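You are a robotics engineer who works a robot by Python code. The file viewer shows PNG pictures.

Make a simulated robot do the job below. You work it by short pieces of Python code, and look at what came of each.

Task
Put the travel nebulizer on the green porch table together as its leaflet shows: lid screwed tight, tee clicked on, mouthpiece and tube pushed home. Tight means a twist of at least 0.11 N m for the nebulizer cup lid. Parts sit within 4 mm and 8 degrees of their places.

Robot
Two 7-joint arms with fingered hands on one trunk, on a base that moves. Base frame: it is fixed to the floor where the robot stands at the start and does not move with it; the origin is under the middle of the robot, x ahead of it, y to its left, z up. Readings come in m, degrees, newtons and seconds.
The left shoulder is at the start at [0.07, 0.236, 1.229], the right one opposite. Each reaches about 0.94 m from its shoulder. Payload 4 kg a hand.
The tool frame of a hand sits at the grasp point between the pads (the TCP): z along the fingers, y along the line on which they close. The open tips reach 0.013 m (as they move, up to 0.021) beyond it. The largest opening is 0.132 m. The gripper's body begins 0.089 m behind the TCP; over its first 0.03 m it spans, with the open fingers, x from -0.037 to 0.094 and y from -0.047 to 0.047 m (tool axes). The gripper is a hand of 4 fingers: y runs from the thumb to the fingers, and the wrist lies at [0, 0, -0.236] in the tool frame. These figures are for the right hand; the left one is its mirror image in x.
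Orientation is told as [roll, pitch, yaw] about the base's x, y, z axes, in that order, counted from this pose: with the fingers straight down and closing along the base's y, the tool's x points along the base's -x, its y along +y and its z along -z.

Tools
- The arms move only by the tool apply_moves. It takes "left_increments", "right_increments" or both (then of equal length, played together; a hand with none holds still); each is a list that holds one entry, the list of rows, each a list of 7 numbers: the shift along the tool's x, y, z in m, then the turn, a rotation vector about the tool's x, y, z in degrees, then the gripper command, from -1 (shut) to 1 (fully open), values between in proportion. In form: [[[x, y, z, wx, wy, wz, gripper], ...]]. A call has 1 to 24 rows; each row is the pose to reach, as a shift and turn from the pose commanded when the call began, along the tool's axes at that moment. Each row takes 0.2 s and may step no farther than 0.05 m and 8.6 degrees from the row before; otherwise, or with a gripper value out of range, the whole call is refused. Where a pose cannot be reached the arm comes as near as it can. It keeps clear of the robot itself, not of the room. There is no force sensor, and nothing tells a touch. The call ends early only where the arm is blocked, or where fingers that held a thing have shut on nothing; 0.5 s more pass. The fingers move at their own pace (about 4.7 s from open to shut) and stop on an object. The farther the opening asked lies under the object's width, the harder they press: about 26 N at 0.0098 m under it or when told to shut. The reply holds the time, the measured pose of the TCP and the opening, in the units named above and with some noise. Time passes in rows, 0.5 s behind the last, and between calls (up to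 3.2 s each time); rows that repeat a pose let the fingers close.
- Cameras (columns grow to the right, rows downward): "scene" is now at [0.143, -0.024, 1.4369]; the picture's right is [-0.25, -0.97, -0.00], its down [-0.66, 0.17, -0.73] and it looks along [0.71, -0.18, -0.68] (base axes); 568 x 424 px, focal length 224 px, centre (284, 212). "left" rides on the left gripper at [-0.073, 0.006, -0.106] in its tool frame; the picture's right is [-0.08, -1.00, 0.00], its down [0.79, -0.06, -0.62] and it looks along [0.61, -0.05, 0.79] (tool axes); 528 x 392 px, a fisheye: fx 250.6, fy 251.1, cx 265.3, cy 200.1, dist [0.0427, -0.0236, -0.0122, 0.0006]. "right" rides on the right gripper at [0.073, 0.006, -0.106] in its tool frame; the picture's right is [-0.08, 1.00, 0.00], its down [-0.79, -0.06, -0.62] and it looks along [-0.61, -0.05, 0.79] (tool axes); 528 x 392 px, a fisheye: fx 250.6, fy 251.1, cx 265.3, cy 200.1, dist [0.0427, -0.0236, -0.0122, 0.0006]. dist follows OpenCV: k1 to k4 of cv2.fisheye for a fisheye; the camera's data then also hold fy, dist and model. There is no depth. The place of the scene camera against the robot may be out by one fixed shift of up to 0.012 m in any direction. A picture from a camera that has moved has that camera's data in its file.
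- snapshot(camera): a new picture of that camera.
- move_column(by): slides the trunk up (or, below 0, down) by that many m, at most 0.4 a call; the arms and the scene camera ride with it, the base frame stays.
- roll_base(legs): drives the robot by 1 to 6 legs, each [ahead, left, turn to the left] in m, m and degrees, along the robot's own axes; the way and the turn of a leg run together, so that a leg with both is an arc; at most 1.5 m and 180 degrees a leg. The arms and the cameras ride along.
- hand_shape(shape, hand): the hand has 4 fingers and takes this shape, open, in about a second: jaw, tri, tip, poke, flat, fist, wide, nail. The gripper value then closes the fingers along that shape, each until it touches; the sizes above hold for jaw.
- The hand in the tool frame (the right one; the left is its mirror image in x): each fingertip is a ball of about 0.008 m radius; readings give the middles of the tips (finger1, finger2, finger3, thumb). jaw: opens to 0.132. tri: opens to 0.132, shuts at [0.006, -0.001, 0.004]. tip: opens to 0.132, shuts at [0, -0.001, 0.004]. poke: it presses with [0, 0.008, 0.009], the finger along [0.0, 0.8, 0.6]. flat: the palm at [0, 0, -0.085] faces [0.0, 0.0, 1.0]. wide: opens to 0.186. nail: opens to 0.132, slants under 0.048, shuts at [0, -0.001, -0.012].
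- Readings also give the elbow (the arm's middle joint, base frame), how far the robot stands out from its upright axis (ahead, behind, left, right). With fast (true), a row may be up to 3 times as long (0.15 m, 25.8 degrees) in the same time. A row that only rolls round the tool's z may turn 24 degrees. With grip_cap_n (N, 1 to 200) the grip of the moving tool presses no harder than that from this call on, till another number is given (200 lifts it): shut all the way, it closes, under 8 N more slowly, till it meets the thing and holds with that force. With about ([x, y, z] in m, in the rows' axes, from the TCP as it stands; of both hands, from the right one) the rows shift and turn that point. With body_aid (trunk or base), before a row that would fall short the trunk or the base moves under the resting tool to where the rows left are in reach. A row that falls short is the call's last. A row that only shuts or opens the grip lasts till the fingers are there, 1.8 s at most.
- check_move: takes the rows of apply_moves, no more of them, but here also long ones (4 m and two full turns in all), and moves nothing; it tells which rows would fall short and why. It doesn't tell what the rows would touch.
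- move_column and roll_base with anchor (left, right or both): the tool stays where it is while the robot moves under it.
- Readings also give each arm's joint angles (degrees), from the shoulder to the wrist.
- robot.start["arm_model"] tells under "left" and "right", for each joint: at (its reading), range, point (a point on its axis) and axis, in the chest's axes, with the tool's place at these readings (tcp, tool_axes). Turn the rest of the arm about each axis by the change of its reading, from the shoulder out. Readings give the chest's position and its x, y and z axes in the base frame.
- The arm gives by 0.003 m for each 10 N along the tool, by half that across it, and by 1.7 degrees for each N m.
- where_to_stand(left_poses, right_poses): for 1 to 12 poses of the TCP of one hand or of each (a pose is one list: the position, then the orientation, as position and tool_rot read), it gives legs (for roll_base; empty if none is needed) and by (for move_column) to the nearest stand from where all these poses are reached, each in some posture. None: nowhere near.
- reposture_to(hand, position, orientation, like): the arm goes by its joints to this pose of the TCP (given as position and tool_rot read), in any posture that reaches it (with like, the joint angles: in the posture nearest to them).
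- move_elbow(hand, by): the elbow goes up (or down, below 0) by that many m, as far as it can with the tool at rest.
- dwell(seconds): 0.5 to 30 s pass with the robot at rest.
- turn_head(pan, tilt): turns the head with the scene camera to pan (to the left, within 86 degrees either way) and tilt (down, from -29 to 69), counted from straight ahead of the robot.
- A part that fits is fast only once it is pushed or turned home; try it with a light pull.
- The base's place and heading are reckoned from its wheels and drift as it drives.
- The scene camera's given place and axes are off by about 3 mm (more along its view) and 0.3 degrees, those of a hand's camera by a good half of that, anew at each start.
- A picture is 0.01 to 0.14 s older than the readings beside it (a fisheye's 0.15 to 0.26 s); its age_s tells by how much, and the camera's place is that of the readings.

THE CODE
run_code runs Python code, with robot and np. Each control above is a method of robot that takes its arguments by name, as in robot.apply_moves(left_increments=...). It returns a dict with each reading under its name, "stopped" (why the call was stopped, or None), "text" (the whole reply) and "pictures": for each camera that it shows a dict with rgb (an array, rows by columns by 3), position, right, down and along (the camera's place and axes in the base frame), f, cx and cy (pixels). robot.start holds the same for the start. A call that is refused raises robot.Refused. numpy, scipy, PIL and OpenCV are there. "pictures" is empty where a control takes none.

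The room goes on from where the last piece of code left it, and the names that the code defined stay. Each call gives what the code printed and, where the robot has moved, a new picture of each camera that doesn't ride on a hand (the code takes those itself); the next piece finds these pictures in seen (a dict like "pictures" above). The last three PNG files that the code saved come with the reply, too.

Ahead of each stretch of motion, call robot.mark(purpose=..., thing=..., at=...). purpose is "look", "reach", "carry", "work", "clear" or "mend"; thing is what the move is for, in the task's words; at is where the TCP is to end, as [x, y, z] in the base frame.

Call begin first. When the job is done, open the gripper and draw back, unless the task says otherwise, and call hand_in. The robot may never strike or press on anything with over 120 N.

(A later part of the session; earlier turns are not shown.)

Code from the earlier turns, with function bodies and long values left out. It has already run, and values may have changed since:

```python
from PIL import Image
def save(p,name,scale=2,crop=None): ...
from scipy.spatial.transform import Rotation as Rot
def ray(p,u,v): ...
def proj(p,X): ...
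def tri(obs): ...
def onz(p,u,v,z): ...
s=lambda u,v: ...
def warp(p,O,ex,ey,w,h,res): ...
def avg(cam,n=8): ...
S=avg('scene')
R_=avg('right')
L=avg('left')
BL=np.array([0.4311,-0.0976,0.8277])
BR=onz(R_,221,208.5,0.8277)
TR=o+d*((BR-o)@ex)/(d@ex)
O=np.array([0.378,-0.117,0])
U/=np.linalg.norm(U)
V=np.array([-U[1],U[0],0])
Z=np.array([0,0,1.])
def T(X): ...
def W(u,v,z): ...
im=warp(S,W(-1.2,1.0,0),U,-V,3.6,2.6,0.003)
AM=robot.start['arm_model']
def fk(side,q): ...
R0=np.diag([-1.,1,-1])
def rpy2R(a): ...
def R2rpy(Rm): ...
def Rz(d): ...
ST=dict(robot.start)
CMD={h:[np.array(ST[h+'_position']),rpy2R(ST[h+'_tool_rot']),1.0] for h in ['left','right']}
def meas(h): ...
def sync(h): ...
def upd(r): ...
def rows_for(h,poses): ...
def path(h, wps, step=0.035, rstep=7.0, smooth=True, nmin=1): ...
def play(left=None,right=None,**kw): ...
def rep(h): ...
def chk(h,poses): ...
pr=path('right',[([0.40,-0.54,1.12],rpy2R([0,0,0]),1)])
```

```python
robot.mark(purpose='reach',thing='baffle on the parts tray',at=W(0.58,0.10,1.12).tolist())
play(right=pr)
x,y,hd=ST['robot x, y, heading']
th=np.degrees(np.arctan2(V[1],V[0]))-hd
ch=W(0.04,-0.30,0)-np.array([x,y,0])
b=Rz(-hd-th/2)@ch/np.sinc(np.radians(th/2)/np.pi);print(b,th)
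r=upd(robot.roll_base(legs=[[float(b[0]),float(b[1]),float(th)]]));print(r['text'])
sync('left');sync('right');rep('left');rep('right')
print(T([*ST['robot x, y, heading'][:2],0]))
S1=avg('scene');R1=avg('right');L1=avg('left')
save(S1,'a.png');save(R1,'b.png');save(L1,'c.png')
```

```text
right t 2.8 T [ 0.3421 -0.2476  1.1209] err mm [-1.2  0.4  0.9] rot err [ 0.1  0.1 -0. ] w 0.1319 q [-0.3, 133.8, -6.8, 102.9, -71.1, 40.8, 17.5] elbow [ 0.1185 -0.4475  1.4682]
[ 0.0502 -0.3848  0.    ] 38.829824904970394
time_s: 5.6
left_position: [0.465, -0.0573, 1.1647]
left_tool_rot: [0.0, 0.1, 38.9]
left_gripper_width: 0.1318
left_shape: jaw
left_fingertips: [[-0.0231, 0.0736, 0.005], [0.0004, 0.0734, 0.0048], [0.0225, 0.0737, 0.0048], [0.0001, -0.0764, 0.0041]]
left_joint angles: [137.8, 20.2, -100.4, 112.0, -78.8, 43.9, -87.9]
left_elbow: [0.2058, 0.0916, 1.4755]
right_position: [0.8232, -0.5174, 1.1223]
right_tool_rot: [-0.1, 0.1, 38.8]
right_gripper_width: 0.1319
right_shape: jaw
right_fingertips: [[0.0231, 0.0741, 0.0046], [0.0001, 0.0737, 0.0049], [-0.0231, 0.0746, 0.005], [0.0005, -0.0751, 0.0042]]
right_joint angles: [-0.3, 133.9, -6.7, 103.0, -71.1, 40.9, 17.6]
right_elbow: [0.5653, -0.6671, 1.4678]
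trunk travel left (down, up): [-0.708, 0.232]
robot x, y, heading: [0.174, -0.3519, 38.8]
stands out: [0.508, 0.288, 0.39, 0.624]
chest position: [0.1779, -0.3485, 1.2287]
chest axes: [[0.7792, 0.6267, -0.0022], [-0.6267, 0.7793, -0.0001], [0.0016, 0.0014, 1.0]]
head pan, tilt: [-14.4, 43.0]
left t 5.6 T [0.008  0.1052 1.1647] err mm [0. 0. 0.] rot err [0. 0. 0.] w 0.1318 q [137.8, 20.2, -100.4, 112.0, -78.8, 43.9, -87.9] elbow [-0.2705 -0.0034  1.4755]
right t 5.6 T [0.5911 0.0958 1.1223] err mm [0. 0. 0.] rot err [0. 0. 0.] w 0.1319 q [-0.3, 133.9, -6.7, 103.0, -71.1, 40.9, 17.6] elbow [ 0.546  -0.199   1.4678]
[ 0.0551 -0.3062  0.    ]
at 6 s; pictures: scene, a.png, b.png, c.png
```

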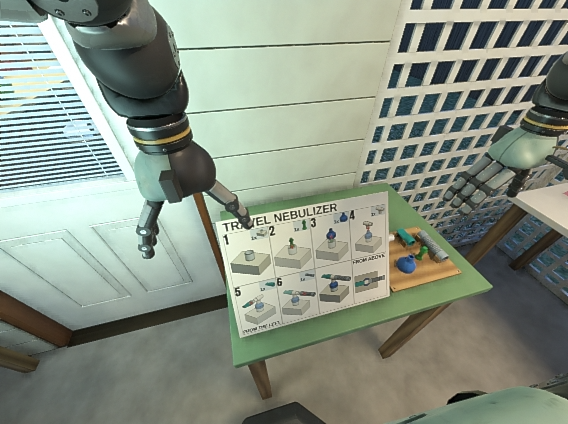

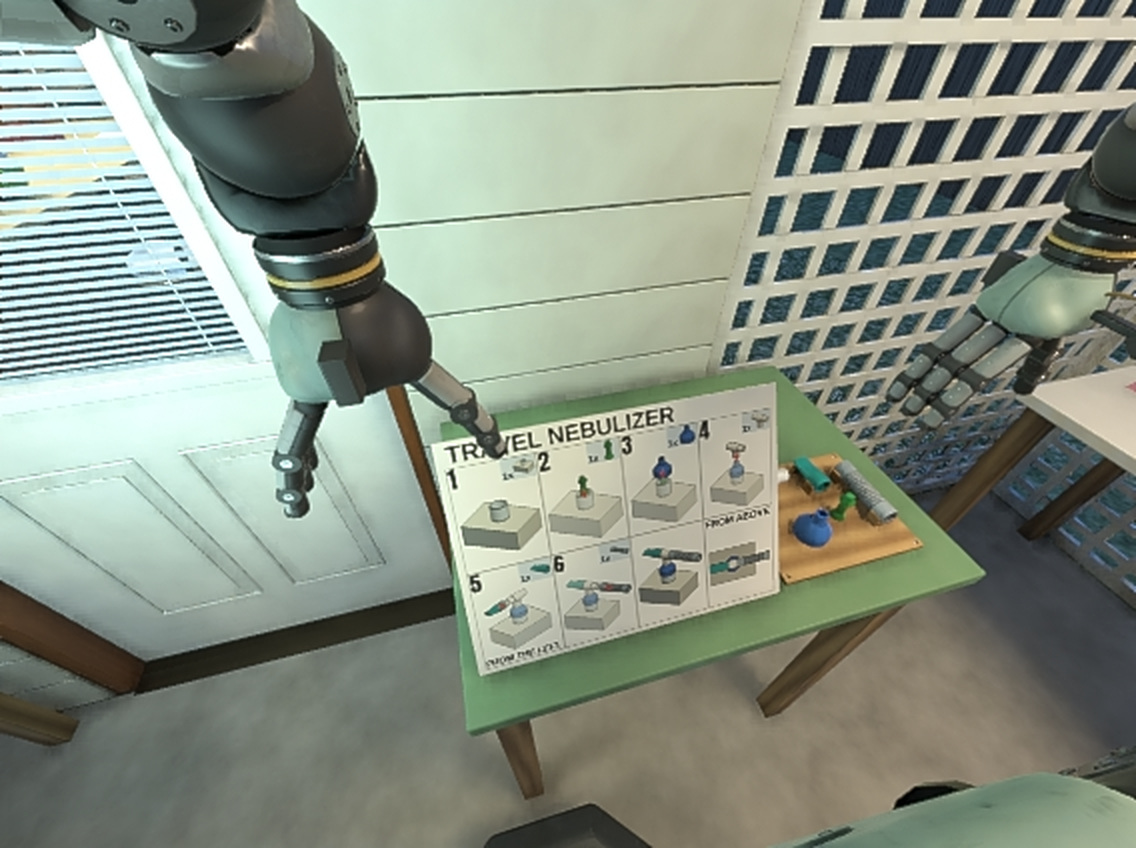

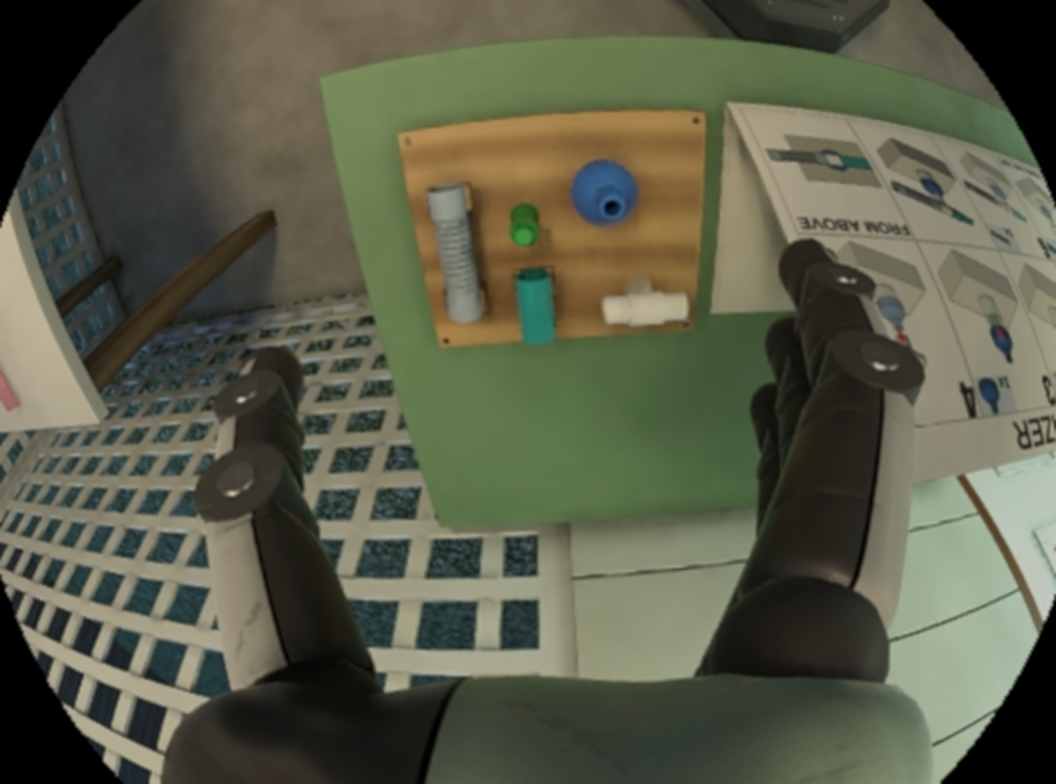

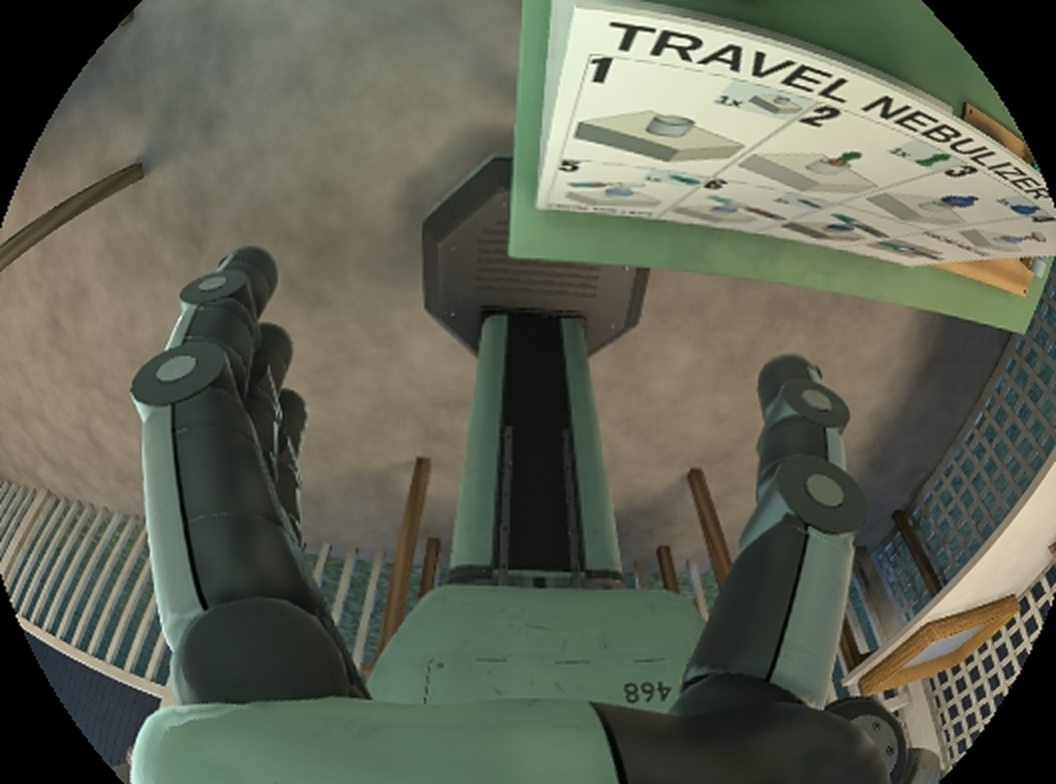

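```python
from PIL import ImageDraw
def zoom(p,name,box,sc=None,marks=None,gain=1.0,lines=None):
    x0,y0,x1,y1=box
    sc=sc or int(min(1200/(x1-x0),1000/(y1-y0)))
    a=p['rgb'].astype(float)/255
    a=(np.clip(a*gain,0,1)*255).astype(np.uint8)
    im=Image.fromarray(a).crop(box).resize(((x1-x0)*sc,(y1-y0)*sc),Image.BICUBIC);d=ImageDraw.Draw(im)
    f=lambda u,v:((u-x0+.5)*sc,(v-y0+.5)*sc)
    for u in range((x0//10+1)*10,x1,10):
        d.line([f(u,y0-.5),f(u,y0+.7)],fill='yellow');d.text(f(u+.2,y0),str(u),fill='yellow')
    for v in range((y0//10+1)*10,y1,10):
        d.line([f(x0-.5,v),f(x0+.7,v)],fill='yellow');d.text(f(x0,v+.1),str(v),fill='yellow')
    if marks is not None:
        for u,v in proj(p,np.array(marks).reshape(-1,3)):
            X,Y=f(u,v);d.ellipse([X-1.2,Y-1.2,X+1.2,Y+1.2],fill='red')
    im.save(name)
    return lambda X,Y:(p,X/sc+x0-.5,Y/sc+y0-.5)
za=zoom(R1,'a.png',(185,40,375,185),gain=1.3);zb=zoom(S1,'b.png',(370,210,500,310));zc=zoom(S1,'c.png',(205,180,400,345))
for n,o in [('near',[(S1,234.5,366.5),(L1,254,128)]),('right',[(S1,492,286),(R1,160,39),(L1,513,166)]),('far right',[(S1,387.5,183),(R1,220.5,264)]),('TL',[(S1,215.5,221.5),(L1,287,4)]),('BR',[(S1,389,295),(R1,363,51)])]:
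    X,e=tri(o);print(n,T(X),e)
```

```text
near [-0.0032 -0.0033  0.8159] [0.0026, 0.0026]
right [0.7536 0.01   0.8243] [0.0035, 0.0041, 0.0052]
far right [0.7429 0.5294 0.835 ] [0.0007, 0.0007]
TL [0.0162 0.1984 1.0945] [0.0032, 0.0032]
BR [0.4395 0.0539 0.8351] [0.0013, 0.0013]
at 6 s; pictures: a.png, b.png, c.png
```

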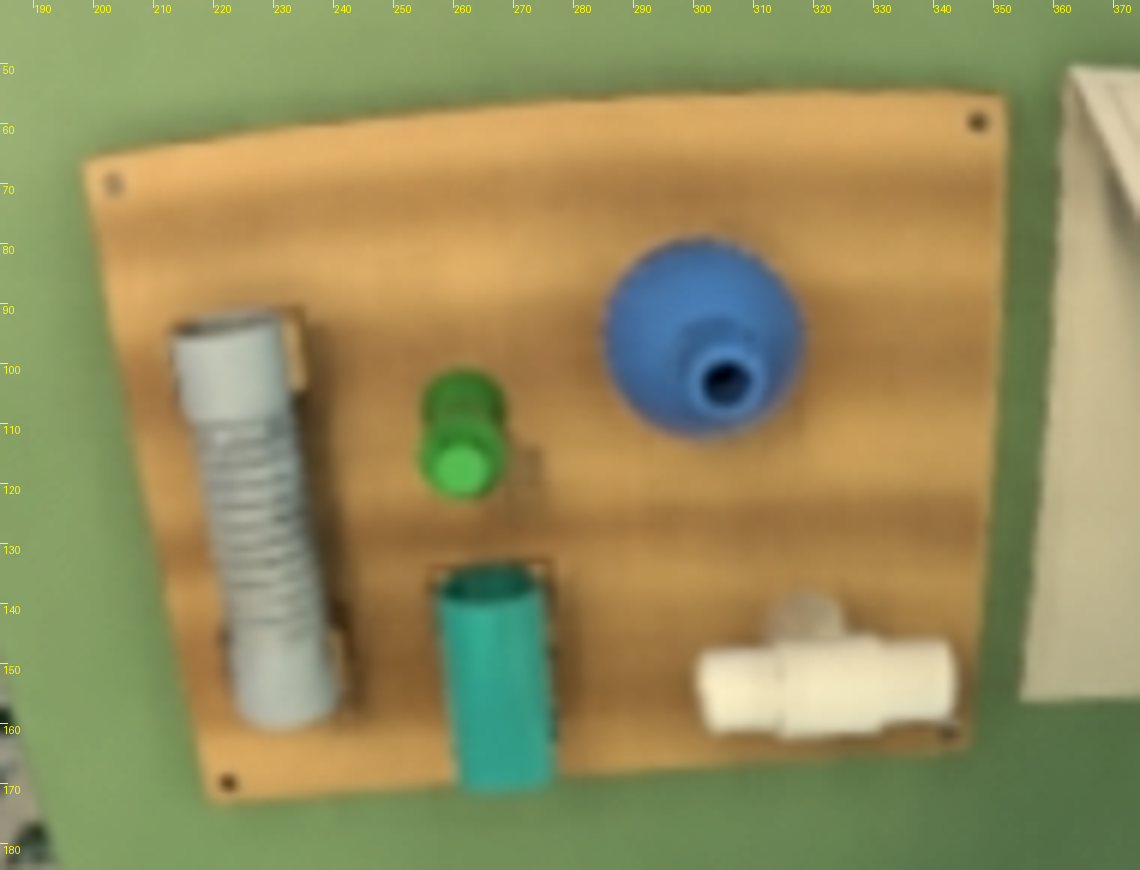

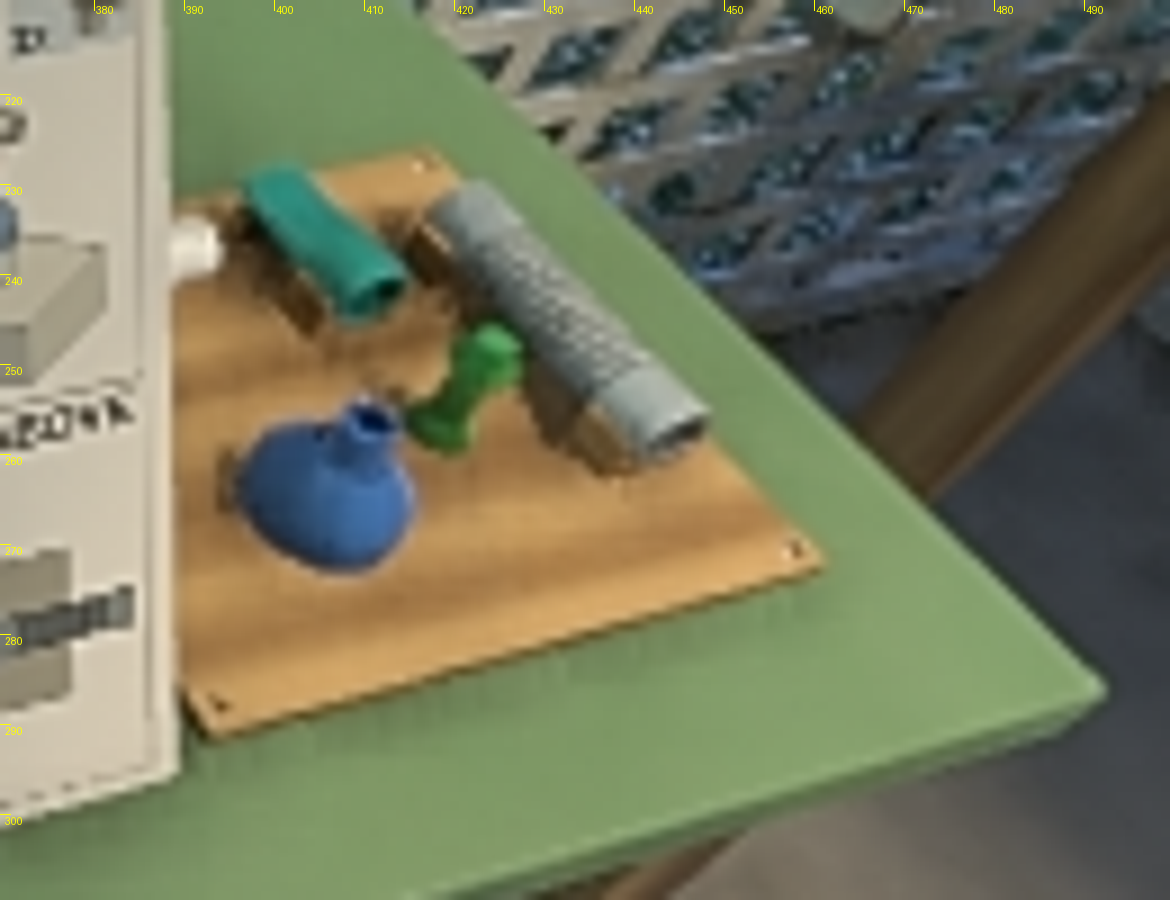

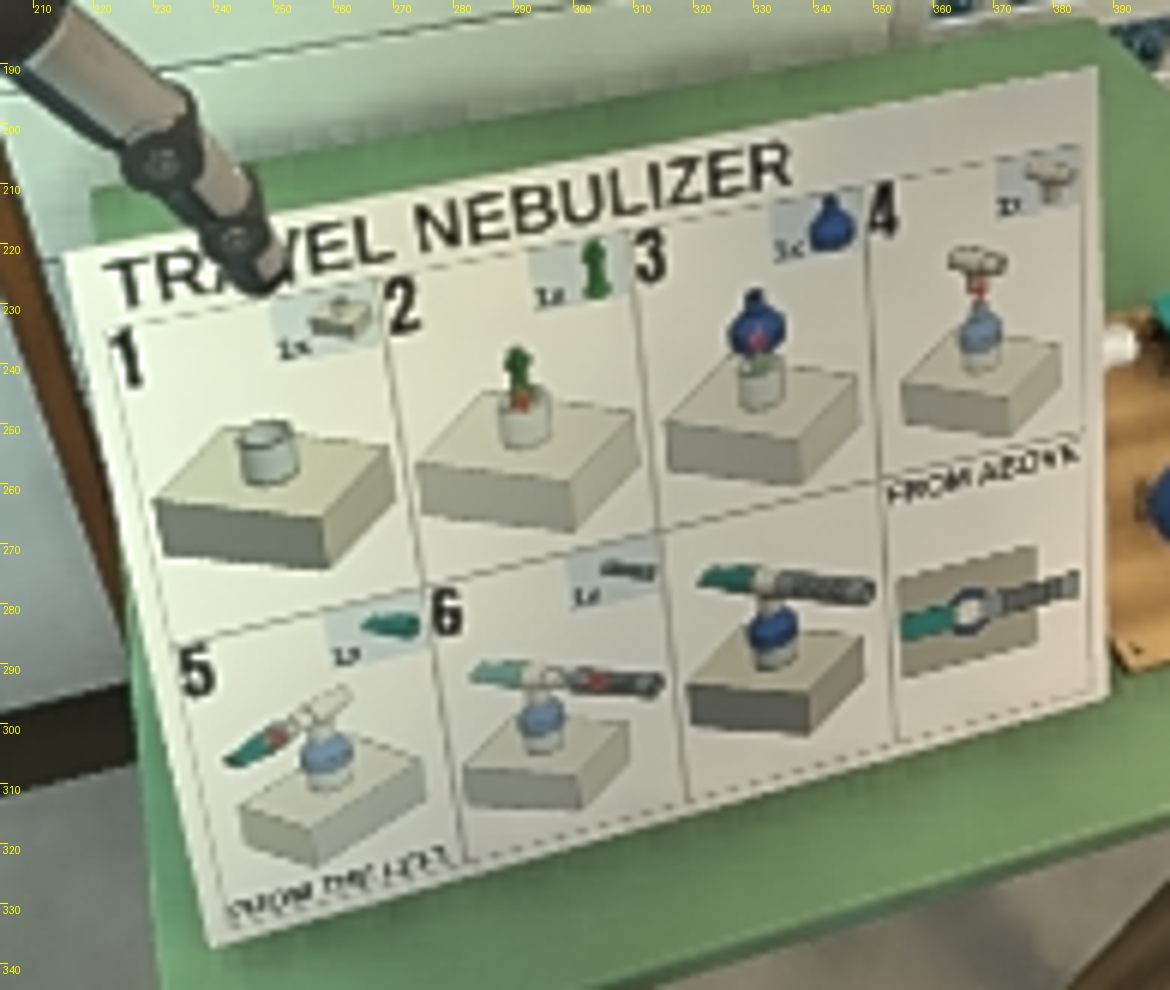

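```python
for n,a,b in [('screw1',(978,122),(219,705)),('screw2',(113,185),(793,550)),('screw3',(228,783),(425,163)),('baffle top',(462,467),(497,340)),('lid top',(727,382),(372,420)),('mouth sock',(490,587),(380,297)),('tube end',(228,328),(678,436))]:
    X,e=tri([za(*a),zb(*b)]);print(n,T(X),e)
```

```text
screw1 [0.4648 0.0691 0.8363] [0.0013, 0.0013]
screw2 [0.6844 0.0702 0.84  ] [0.0002, 0.0002]
screw3 [0.6832 0.2531 0.8386] [0.0025, 0.0025]
baffle top [0.6008 0.1411 0.89  ] [0.0022, 0.0022]
lid top [0.5386 0.1237 0.8898] [0.0018, 0.0018]
mouth sock [0.5977 0.1832 0.8643] [0.0017, 0.0017]
tube end [0.6555 0.1062 0.8659] [0.0005, 0.0005]
at 6 s; pictures: none, as the robot has not moved
```

```python
from scipy.optimize import least_squares
B=np.array([U,V,Z]).T
def chest(): return np.array(ST['chest position']),np.array(ST['chest axes']).T
def fkw(h,q):
    c,Rc=chest();p,Rm,pts=fk(h,q);return c+Rc@p,Rc@Rm,c+pts@Rc.T
def ik(h,p,Rm,q0,wq=2e-5):
    rg=np.array(AM[h]['range'],float);q0=np.clip(q0,rg[:,0]+1.1,rg[:,1]-1.1)
    def f(q):
        a,b,_=fkw(h,q);return np.r_[a-p,0.3*Rot.from_matrix(b@Rm.T).as_rotvec(),wq*(q-q0)]
    s_=least_squares(f,q0,bounds=(rg[:,0]+1,rg[:,1]-1));return s_.x,np.linalg.norm(s_.fun[:6])
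HD=np.degrees(np.arctan2(V[1],V[0]))
def down(yaw): return rpy2R([0,0,HD+yaw])
def Rax(a,d): return Rot.from_rotvec(np.array(a)*np.radians(d)).as_matrix()
print(fkw('left',ST['left_joint angles'])[0],ST['left_position'])
rng=np.random.default_rng(0)
for al in [50,65]:
    RL=Rax(V,-al)@down(-90);print(al,B.T@RL)
    rg=np.array(AM['left']['range'],float)
    for i in range(14):
        q,e=ik('left',W(0.07,0.34,0.85),RL,np.array(ST['left_joint angles']) if i==0 else rng.uniform(rg[:,0],rg[:,1]))
        if e<0.002 or i==0: print(q.round(0),round(e,4),T(fkw('left',q)[2][3]))
pl=path('left',[(W(-0.08,0.2,1.15),Rax(V,-30)@down(-45),1),(W(-0.02,0.34,0.98),Rax(V,-65)@down(-90),1),(W(0.07,0.34,0.85),None,1)])
chk('left',pl)
```

```text
[ 0.4604 -0.0589  1.1645] [0.465, -0.0573, 1.1647]
50 [[-0.6428 -0.      0.766 ]
 [-0.      1.     -0.    ]
 [-0.766  -0.     -0.6428]]
[  90.   12. -146.   56.   23.   44. -171.] 0.029 [-0.2382  0.1089  1.2056]
[  90.  -13.  146.   46.   78.   -2. -128.] 0.0 [-0.1203  0.1079  1.2034]
[  87.  -16.  133.   43.   83.  -14. -123.] 0.0 [-0.1063  0.1038  1.1893]
65 [[-0.4226 -0.      0.9063]
 [ 0.      1.      0.    ]
 [-0.9063 -0.     -0.4226]]
[  84.   17. -145.   55.   40.   41. -171.] 0.0 [-0.2644  0.0984  1.1652]
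[  56.  -22.   47.   41.   70. -106.  -81.] 0.0001 [-0.0727  0.0522  1.0626]
[  56.  -22.   47.   41.   70. -106.  -81.] 0.0 [-0.0726  0.0521  1.0626]
[  76.   26. -112.   61.   -5.   46.  153.] 0.0 [-0.3055  0.0784  1.1368]
[  84.   17. -145.   55.   40.   41. -171.] 0.0 [-0.2644  0.0983  1.1652]
[ 54. -16.  77.  31. -80. -99.  48.] 0.0 [-0.1168  0.0474  1.0339]
[  55.  -22.   83.   42.  -69. -106.   35.] 0.0001 [-0.0802  0.0419  1.0418]
[ 66.  25. -84.  56. -39.  41. 127.] 0.0 [-0.2976  0.067   1.097 ]
left hand would fall short: row 16, 17 (row 16: joint 3, 7 at its end (1 is at the shoulder); short by 0.026 m and 7.0 degrees; another posture of the arm reaches the last pose; with body_aid the robot looks for a place from which the rows are in reach)
left fingertips at the last pose, as now bent (base frame): [[0.752, 0.076, 0.868], [0.746, 0.084, 0.847], [0.74, 0.091, 0.826], [0.628, -0.01, 0.848]]
at 6 s; pictures: scene
```

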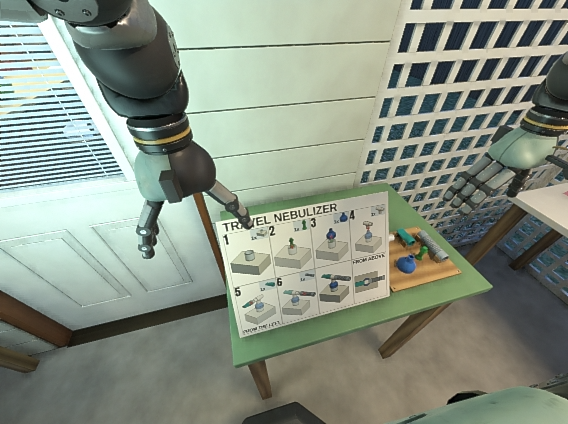

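```python
def RLf(al,yaw=0): return Rz(yaw)@Rax(V,-al)@down(90)
pl=path('left',[(W(-0.03,0.32,1.15),RLf(10),1),(W(-0.02,0.34,0.98),RLf(55),1),(W(0.07,0.34,0.857),RLf(58),1)])
chk('left',pl)
robot.mark(purpose='reach',thing='baffle',at=W(0.601,0.141,0.885).tolist())
r=upd(robot.hand_shape(shape='tip',hand='right'));print(r['right_fingertips'])
G=lambda w:-1+2*w/0.132
play(left=path('left',[(W(-0.03,0.32,1.15),RLf(10),1)]),right=path('right',[(W(0.601,0.141,0.99),down(0),G(0.045))],step=0.012))
print(ST['right_fingertips'])
R2=avg('right');L2=avg('left');save(R2,'a.png');save(L2,'b.png')
```

```text
every row is in reach
left fingertips at the last pose, as now bent (base frame): [[0.623, 0.001, 0.834], [0.63, -0.009, 0.854], [0.638, -0.018, 0.873], [0.747, 0.086, 0.854]]
[[0.023, 0.1008, -0.0111], [0.0001, 0.0737, 0.0049], [-0.023, 0.1011, -0.0111], [0.0001, -0.0758, 0.0036]]
left t 10.2 T [-0.0298  0.3186  1.1477] err mm [ 0.2 -1.4 -2.3] rot err [ 0.06 -0.08 -0.11] w 0.1318 q [130.3, 11.6, -124.9, 69.2, -71.0, 51.3, -33.2] elbow [-0.2243  0.0403  1.4397]
right t 10.2 T [0.6043 0.1407 0.9891] err mm [ 3.3 -0.3 -0.9] rot err [-0.06  0.08 -0.03] w 0.045 q [-19.6, 125.3, -2.0, 99.5, -59.3, 28.5, 23.2] elbow [ 0.5743 -0.1372  1.4072]
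[[0.0232, 0.1033, -0.0131], [-0.0001, 0.0293, 0.005], [-0.0227, 0.1022, -0.0104], [-0.0002, -0.0334, 0.0045]]
at 10 s; pictures: scene, a.png, b.png
```

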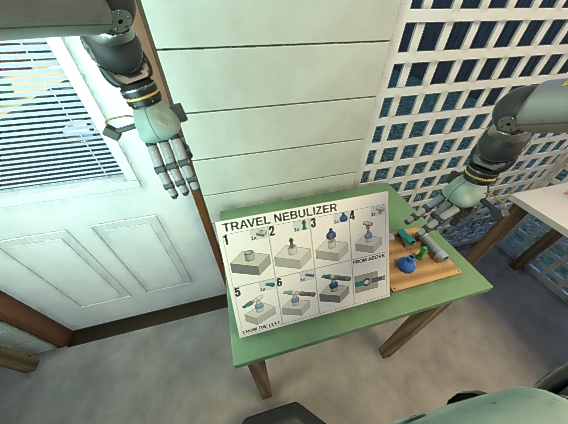

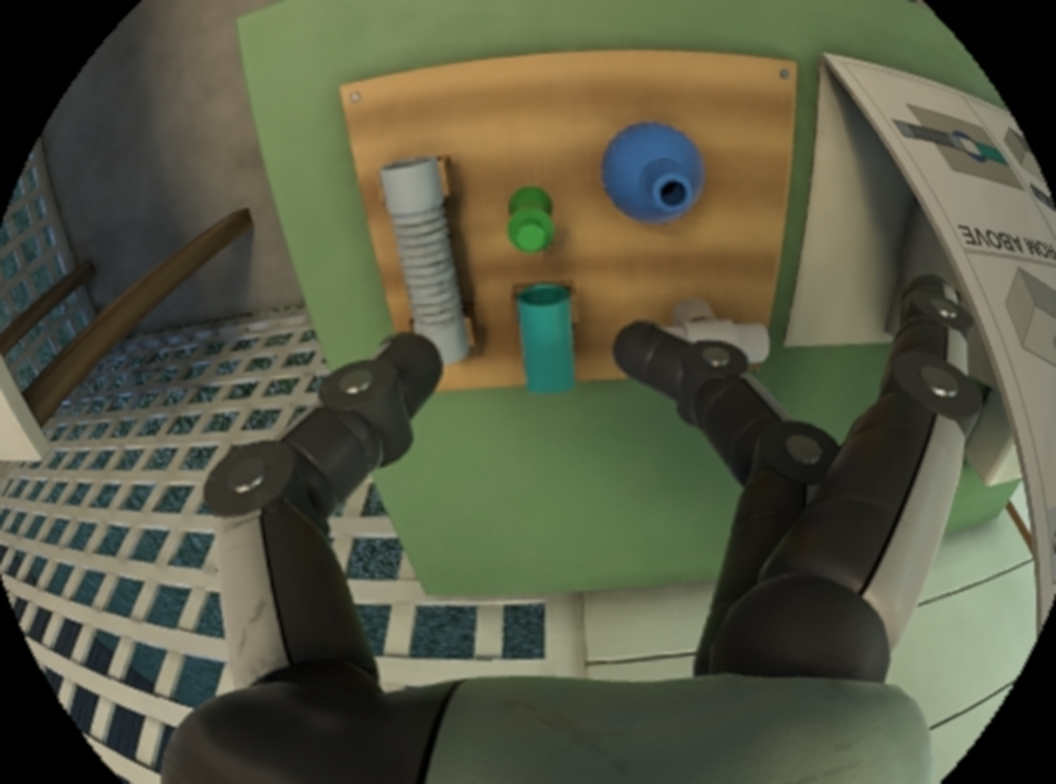

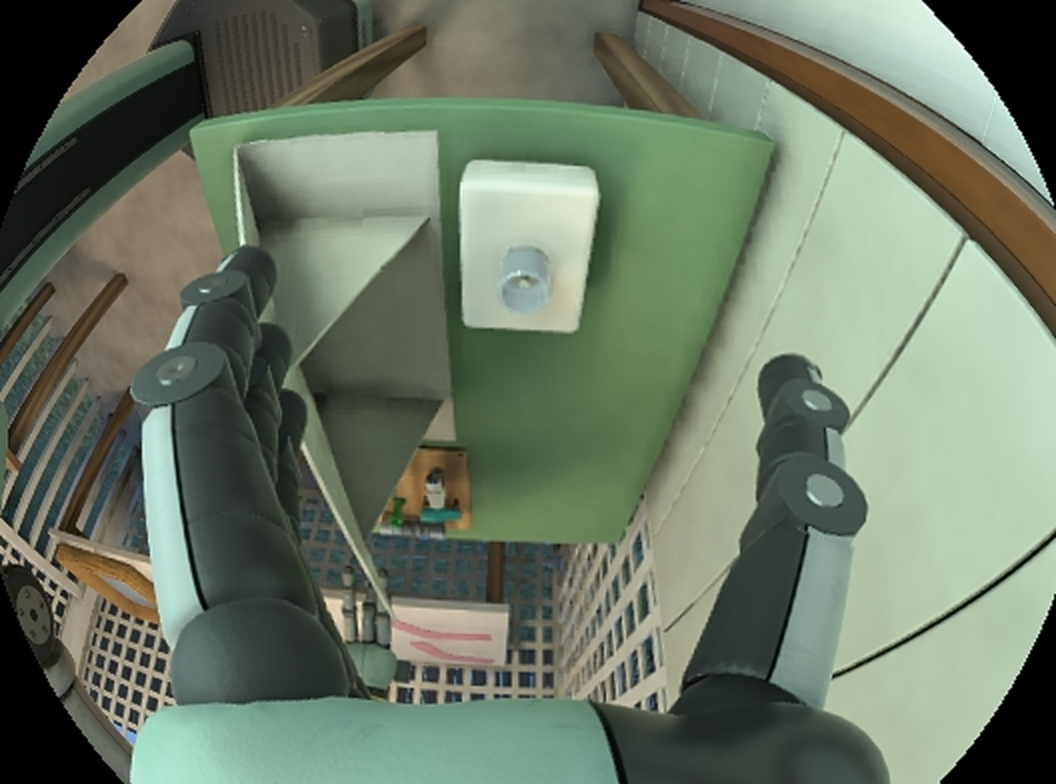

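```python
ps=[robot.snapshot(camera='right')['pictures']['right'] for _ in range(3)]
print([p['position'] for p in ps],np.abs(ps[0]['rgb'].astype(int)-ps[1]['rgb']).mean())
for i in range(3):
    r=robot.check_move(right_increments=[[[0,0,0,0,0,0,CMD['right'][2]]]]);print({k:v for k,v in r.items() if k!='pictures'})
def cam_in_tool(p,pos,Rm): return Rm.T@(p['position']-pos),Rm.T@np.array([p['right'],p['down'],p['along']]).T
print(cam_in_tool(R2,*meas('right')),cam_in_tool(R_,np.array(robot.start['right_position']),rpy2R(robot.start['right_tool_rot'])),cam_in_tool(R1,np.array([0.8232, -0.5174, 1.1223]),rpy2R([-0.1,0.1,38.8])))
print(cam_in_tool(L2,*meas('left')),cam_in_tool(L,np.array(robot.start['left_position']),rpy2R(robot.start['left_tool_rot'])))
zb=zoom(R2,'a.png',(160,15,410,205),gain=1.3);zc=zoom(L2,'b.png',(215,70,315,175))
```

```text
[array([ 0.8071, -0.5404,  1.0946]), array([ 0.8071, -0.5404,  1.0946]), array([ 0.8071, -0.5404,  1.0946])] 2.2759192692228405
{'stopped': None, 'text': 'every row is in reach\nright fingertips at the last pose, as now bent (base frame): [[0.783, -0.433, 1.002], [0.847, -0.476, 0.984], [0.82, -0.405, 1.001], [0.887, -0.525, 0.985]]', 'every row is in reach': '', 'right fingertips at the last pose, as now bent (base frame)': [[0.783, -0.433, 1.002], [0.847, -0.476, 0.984], [0.82, -0.405, 1.001], [0.887, -0.525, 0.985]]}
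{'stopped': None, 'text': 'every row is in reach\nright fingertips at the last pose, as now bent (base frame): [[0.783, -0.433, 1.002], [0.847, -0.476, 0.984], [0.82, -0.405, 1.001], [0.887, -0.525, 0.985]]', 'every row is in reach': '', 'right fingertips at the last pose, as now bent (base frame)': [[0.783, -0.433, 1.002], [0.847, -0.476, 0.984], [0.82, -0.405, 1.001], [0.887, -0.525, 0.985]]}
{'stopped': None, 'text': 'every row is in reach\nright fingertips at the last pose, as now bent (base frame): [[0.783, -0.433, 1.002], [0.847, -0.476, 0.984], [0.82, -0.405, 1.001], [0.887, -0.525, 0.985]]', 'every row is in reach': '', 'right fingertips at the last pose, as now bent (base frame)': [[0.783, -0.433, 1.002], [0.847, -0.476, 0.984], [0.82, -0.405, 1.001], [0.887, -0.525, 0.985]]}
(array([ 0.072 ,  0.0054, -0.1054]), array([[-0.078 , -0.785 , -0.6145],
       [ 0.997 , -0.0618, -0.0476],
       [-0.0006, -0.6163,  0.7875]])) (array([ 0.0713,  0.0047, -0.1067]), array([[-0.0769, -0.7858, -0.6136],
       [ 0.9971, -0.0613, -0.0464],
       [-0.0012, -0.6154,  0.7882]])) (array([ 0.0745,  0.0048, -0.1062]), array([[-0.0773, -0.7841, -0.6158],
       [ 0.997 , -0.0607, -0.0479],
       [ 0.0002, -0.6176,  0.7865]]))
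(array([-0.0729,  0.0055, -0.1058]), array([[-0.0779,  0.7837,  0.6162],
       [-0.9969, -0.0629, -0.0459],
       [ 0.0028, -0.618 ,  0.7862]])) (array([-0.0738,  0.0064, -0.106 ]), array([[-0.0769,  0.7856,  0.6139],
       [-0.9971, -0.0581, -0.0505],
       [-0.004 , -0.6159,  0.7878]]))
at 10 s; pictures: scene, a.png, b.png
```

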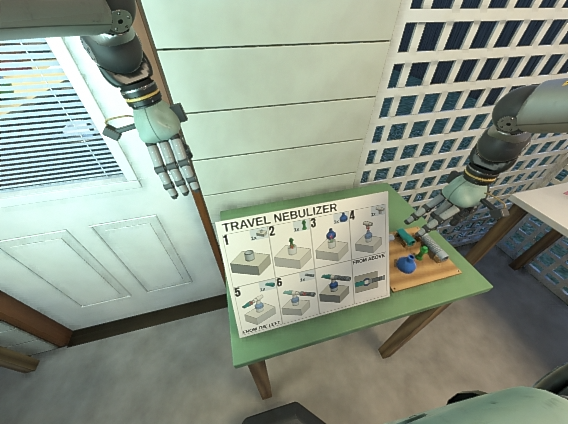

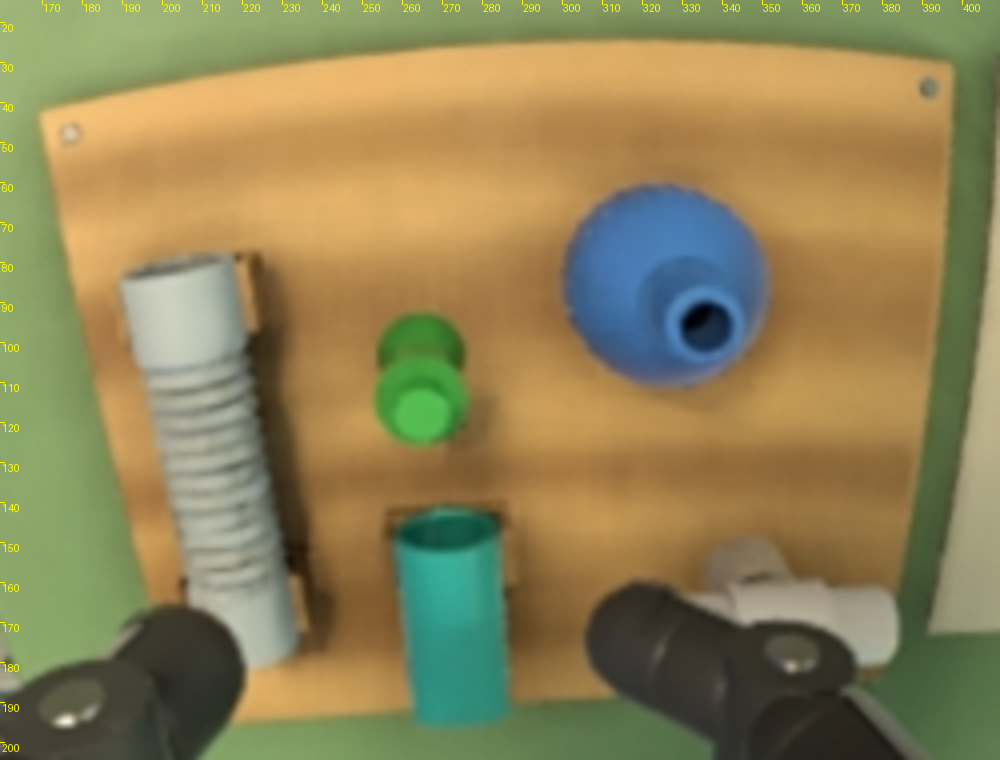

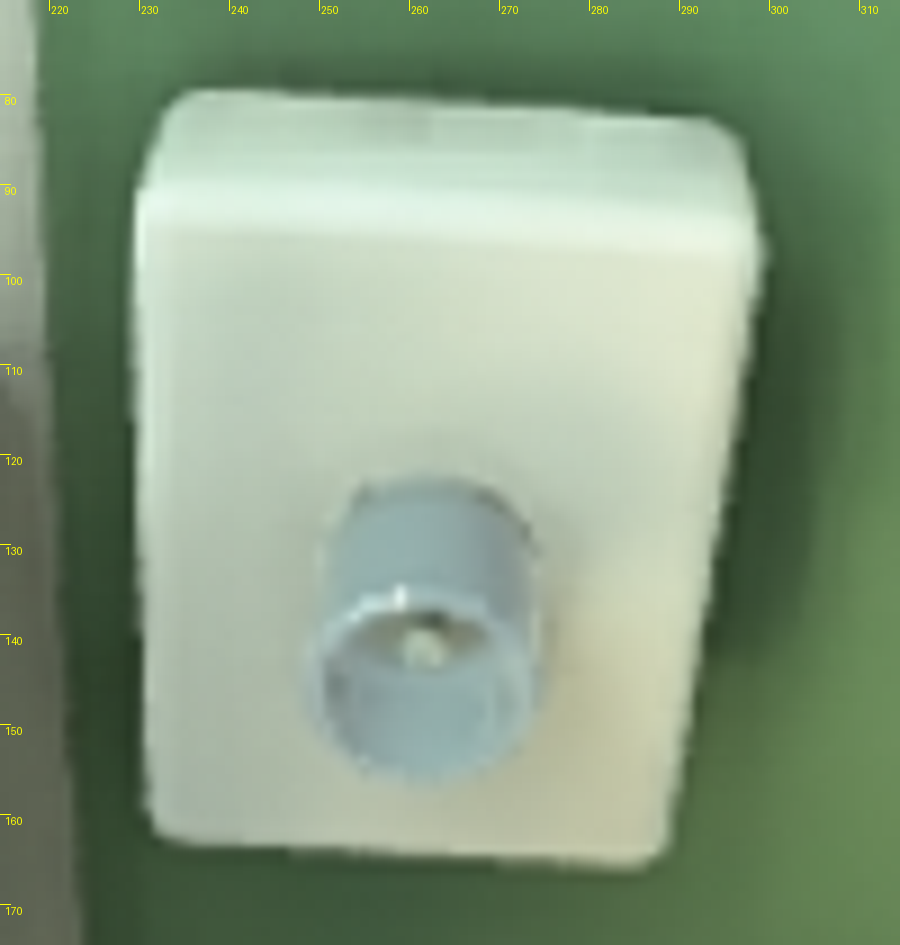

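```python
CT={'right':(np.array([0.0726,0.005,-0.1061]),Rot.from_matrix(np.array([[-0.0774,-0.785,-0.6146],[0.997,-0.0613,-0.0473],[-0.0005,-0.6164,0.7874]])).as_matrix()),
    'left':(np.array([-0.0733,0.006,-0.106]),Rot.from_matrix(np.array([[-0.0774,0.7847,0.615],[-0.997,-0.0605,-0.0482],[-0.0006,-0.617,0.787]])).as_matrix())}
def tcp_of(p,h):
    Rc=Rot.from_matrix(np.array([p['right'],p['down'],p['along']]).T).as_matrix();Rm=Rc@CT[h][1].T
    return p['position']-Rm@CT[h][0],Rm
for p in [R1,R2]: a,b=tcp_of(p,'right');print(T(a),R2rpy(b))
for p in [L1,L2]: a,b=tcp_of(p,'left');print(T(a),R2rpy(b))
print(R2rpy(CMD['left'][1]))
for n,a,b in [('screw1',(978,122),(929,88)),('screw2',(113,185),(70,133)),('baffle top',(462,467),(422,413)),('lid top',(727,382),(707,326)),('mouth sock',(490,585),(447,530)),('tube end',(228,326),(178,267))]:
    X,e=tri([za(*a),zb(*b)]);print(n,T(X),e)
# tray screws under several heights
for z in [0.825,0.83,0.835,0.84]:
    print(z,[T(onz(*q,z))[:2] for q in [za(978,122),zb(929,88),za(113,185),zb(70,133)]])
a,b=tcp_of(R2,'right');print(proj(R2,[a+b@np.array(t) for t in ST['right_fingertips']]))
for z in [0.9,0.91]: print(T(onz(*zc(428,690),z)))
print(T(tri([(L2,95.5,63.5),(L1,254,128)])[0]),T(tri([(L2,309.5,271.5),(R2,212.5,298.5),(R1,220.5,264)])[0]),T(tri([(L2,229.5,227.5),za(948,733)])[0]))
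```

```text
[0.5914 0.094  1.1225] [-0.1472  0.0172 38.8063]
[0.604  0.1412 0.9884] [ 0.0078  0.1089 38.7651]
[0.007  0.1045 1.1638] [-0.0675 -0.0085 38.9497]
[-0.0292  0.3188  1.1477] [  0.0944  10.0892 128.7275]
[  0.      10.     128.8298]
screw1 [0.4576 0.0707 0.8113] [0.0002, 0.0002]
screw2 [0.6877 0.0718 0.8307] [0.0011, 0.0011]
baffle top [0.6101 0.2073 0.6944] [0.0006, 0.0006]
lid top [0.5335 0.1338 0.8505] [0.0003, 0.0003]
mouth sock [0.6006 0.1988 0.825 ] [0.0016, 0.0016]
tube end [0.6567 0.1064 0.8644] [0.0012, 0.0012]
0.825 [array([0.4618, 0.0692]), array([0.4646, 0.0704]), array([0.6883, 0.0718]), array([0.6906, 0.0725])]
0.83 [array([0.4633, 0.0686]), array([0.4671, 0.0704]), array([0.687 , 0.0712]), array([0.6889, 0.0724])]
0.835 [array([0.4649, 0.068 ]), array([0.4696, 0.0704]), array([0.6858, 0.0706]), array([0.6872, 0.0724])]
0.84 [array([0.4664, 0.0674]), array([0.4721, 0.0704]), array([0.6845, 0.0699]), array([0.6855, 0.0723])]
[[466.3962 151.4626]
 [321.3115 175.8018]
 [437.3904 216.4178]
 [205.0847 184.0984]]
[0.1254 0.3211 0.9   ]
[0.1181 0.3208 0.91  ]
[-0.0051 -0.0008  0.8221] [0.7497 0.545  0.8188] [0.4608 0.2505 0.8311]
at 10 s; pictures: none, as the robot has not moved
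```

```python
def shot(h,n=10):
    p=avg(h,n);p['rep']=tcp_of(p,h);p['cmd']=(CMD[h][0].copy(),CMD[h][1].copy());p['read']=meas(h);p['h']=h;p['tips']=np.array(ST[h+'_fingertips'])
    print(h,'cmd',T(p['cmd'][0]),'cam-cmd',(B.T@(p['rep'][0]-p['cmd'][0])*1000).round(1),np.degrees(B.T@Rot.from_matrix(p['rep'][1]@p['cmd'][1].T).as_rotvec()).round(2),'read-cmd',(B.T@(p['read'][0]-p['cmd'][0])*1000).round(1))
    return p
def withpose(p,h,pos,Rm):
    q=dict(p);q['position']=pos+Rm@CT[h][0];M=Rm@CT[h][1];q['right'],q['down'],q['along']=M.T;return q
def C(p): return withpose(p,p['h'],*p['cmd'])
R2=shot('right');L2=shot('left')
bt=onz(C(R2),*zb(422,413)[1:],0.880);print(T(bt))
play(left=path('left',[(W(-0.03,0.322,0.99),RLf(45),1)],step=0.025),right=path('right',[(W(T(bt)[0]-0.001,T(bt)[1],0.905),down(0),G(0.03))],step=0.012))
R3=shot('right');L3=shot('left');print(ST['right_fingertips'])
z3=zoom(R3,'a.png',(195,95,335,205),gain=1.5);save(L3,'b.png');save(R3,'c.png')
```

```text
right cmd [0.601 0.141 0.99 ] cam-cmd [ 3.   0.2 -1.6] [-0.11  0.01 -0.06] read-cmd [ 3.3 -0.3 -0.9]
left cmd [-0.03  0.32  1.15] cam-cmd [ 0.8 -1.2 -2.3] [-0.09 -0.09 -0.12] read-cmd [ 0.2 -1.4 -2.3]
[0.602 0.144 0.88 ]
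left t 12.3 T [-0.0308  0.3193  0.9881] err mm [-0.8 -2.7 -1.9] rot err [0.32 0.08 0.21] w 0.1318 q [100.2, 40.8, -108.6, 84.6, -40.8, 37.5, -30.6] elbow [-0.3856  0.0457  1.2675]
right t 12.3 T [0.6038 0.1434 0.9046] err mm [ 2.7 -0.6 -0.4] rot err [-0.06  0.08 -0.13] w 0.0295 q [-32.3, 121.4, 1.2, 98.0, -51.7, 21.3, 25.2] elbow [ 0.5858 -0.1085  1.3649]
right cmd [0.601 0.144 0.905] cam-cmd [ 2.5  0.  -2.3] [-0.07  0.08 -0.1 ] read-cmd [ 2.7 -0.6 -0.4]
left cmd [-0.03   0.322  0.99 ] cam-cmd [-2.  -1.5 -1.5] [0.08 0.52 0.12] read-cmd [-0.8 -2.7 -1.9]
[[0.0232, 0.1028, -0.0119], [-0.0003, 0.0221, 0.0046], [-0.0233, 0.0998, -0.0098], [-0.0006, -0.0239, 0.0047]]
at 12 s; pictures: scene, a.png, b.png, c.png
```

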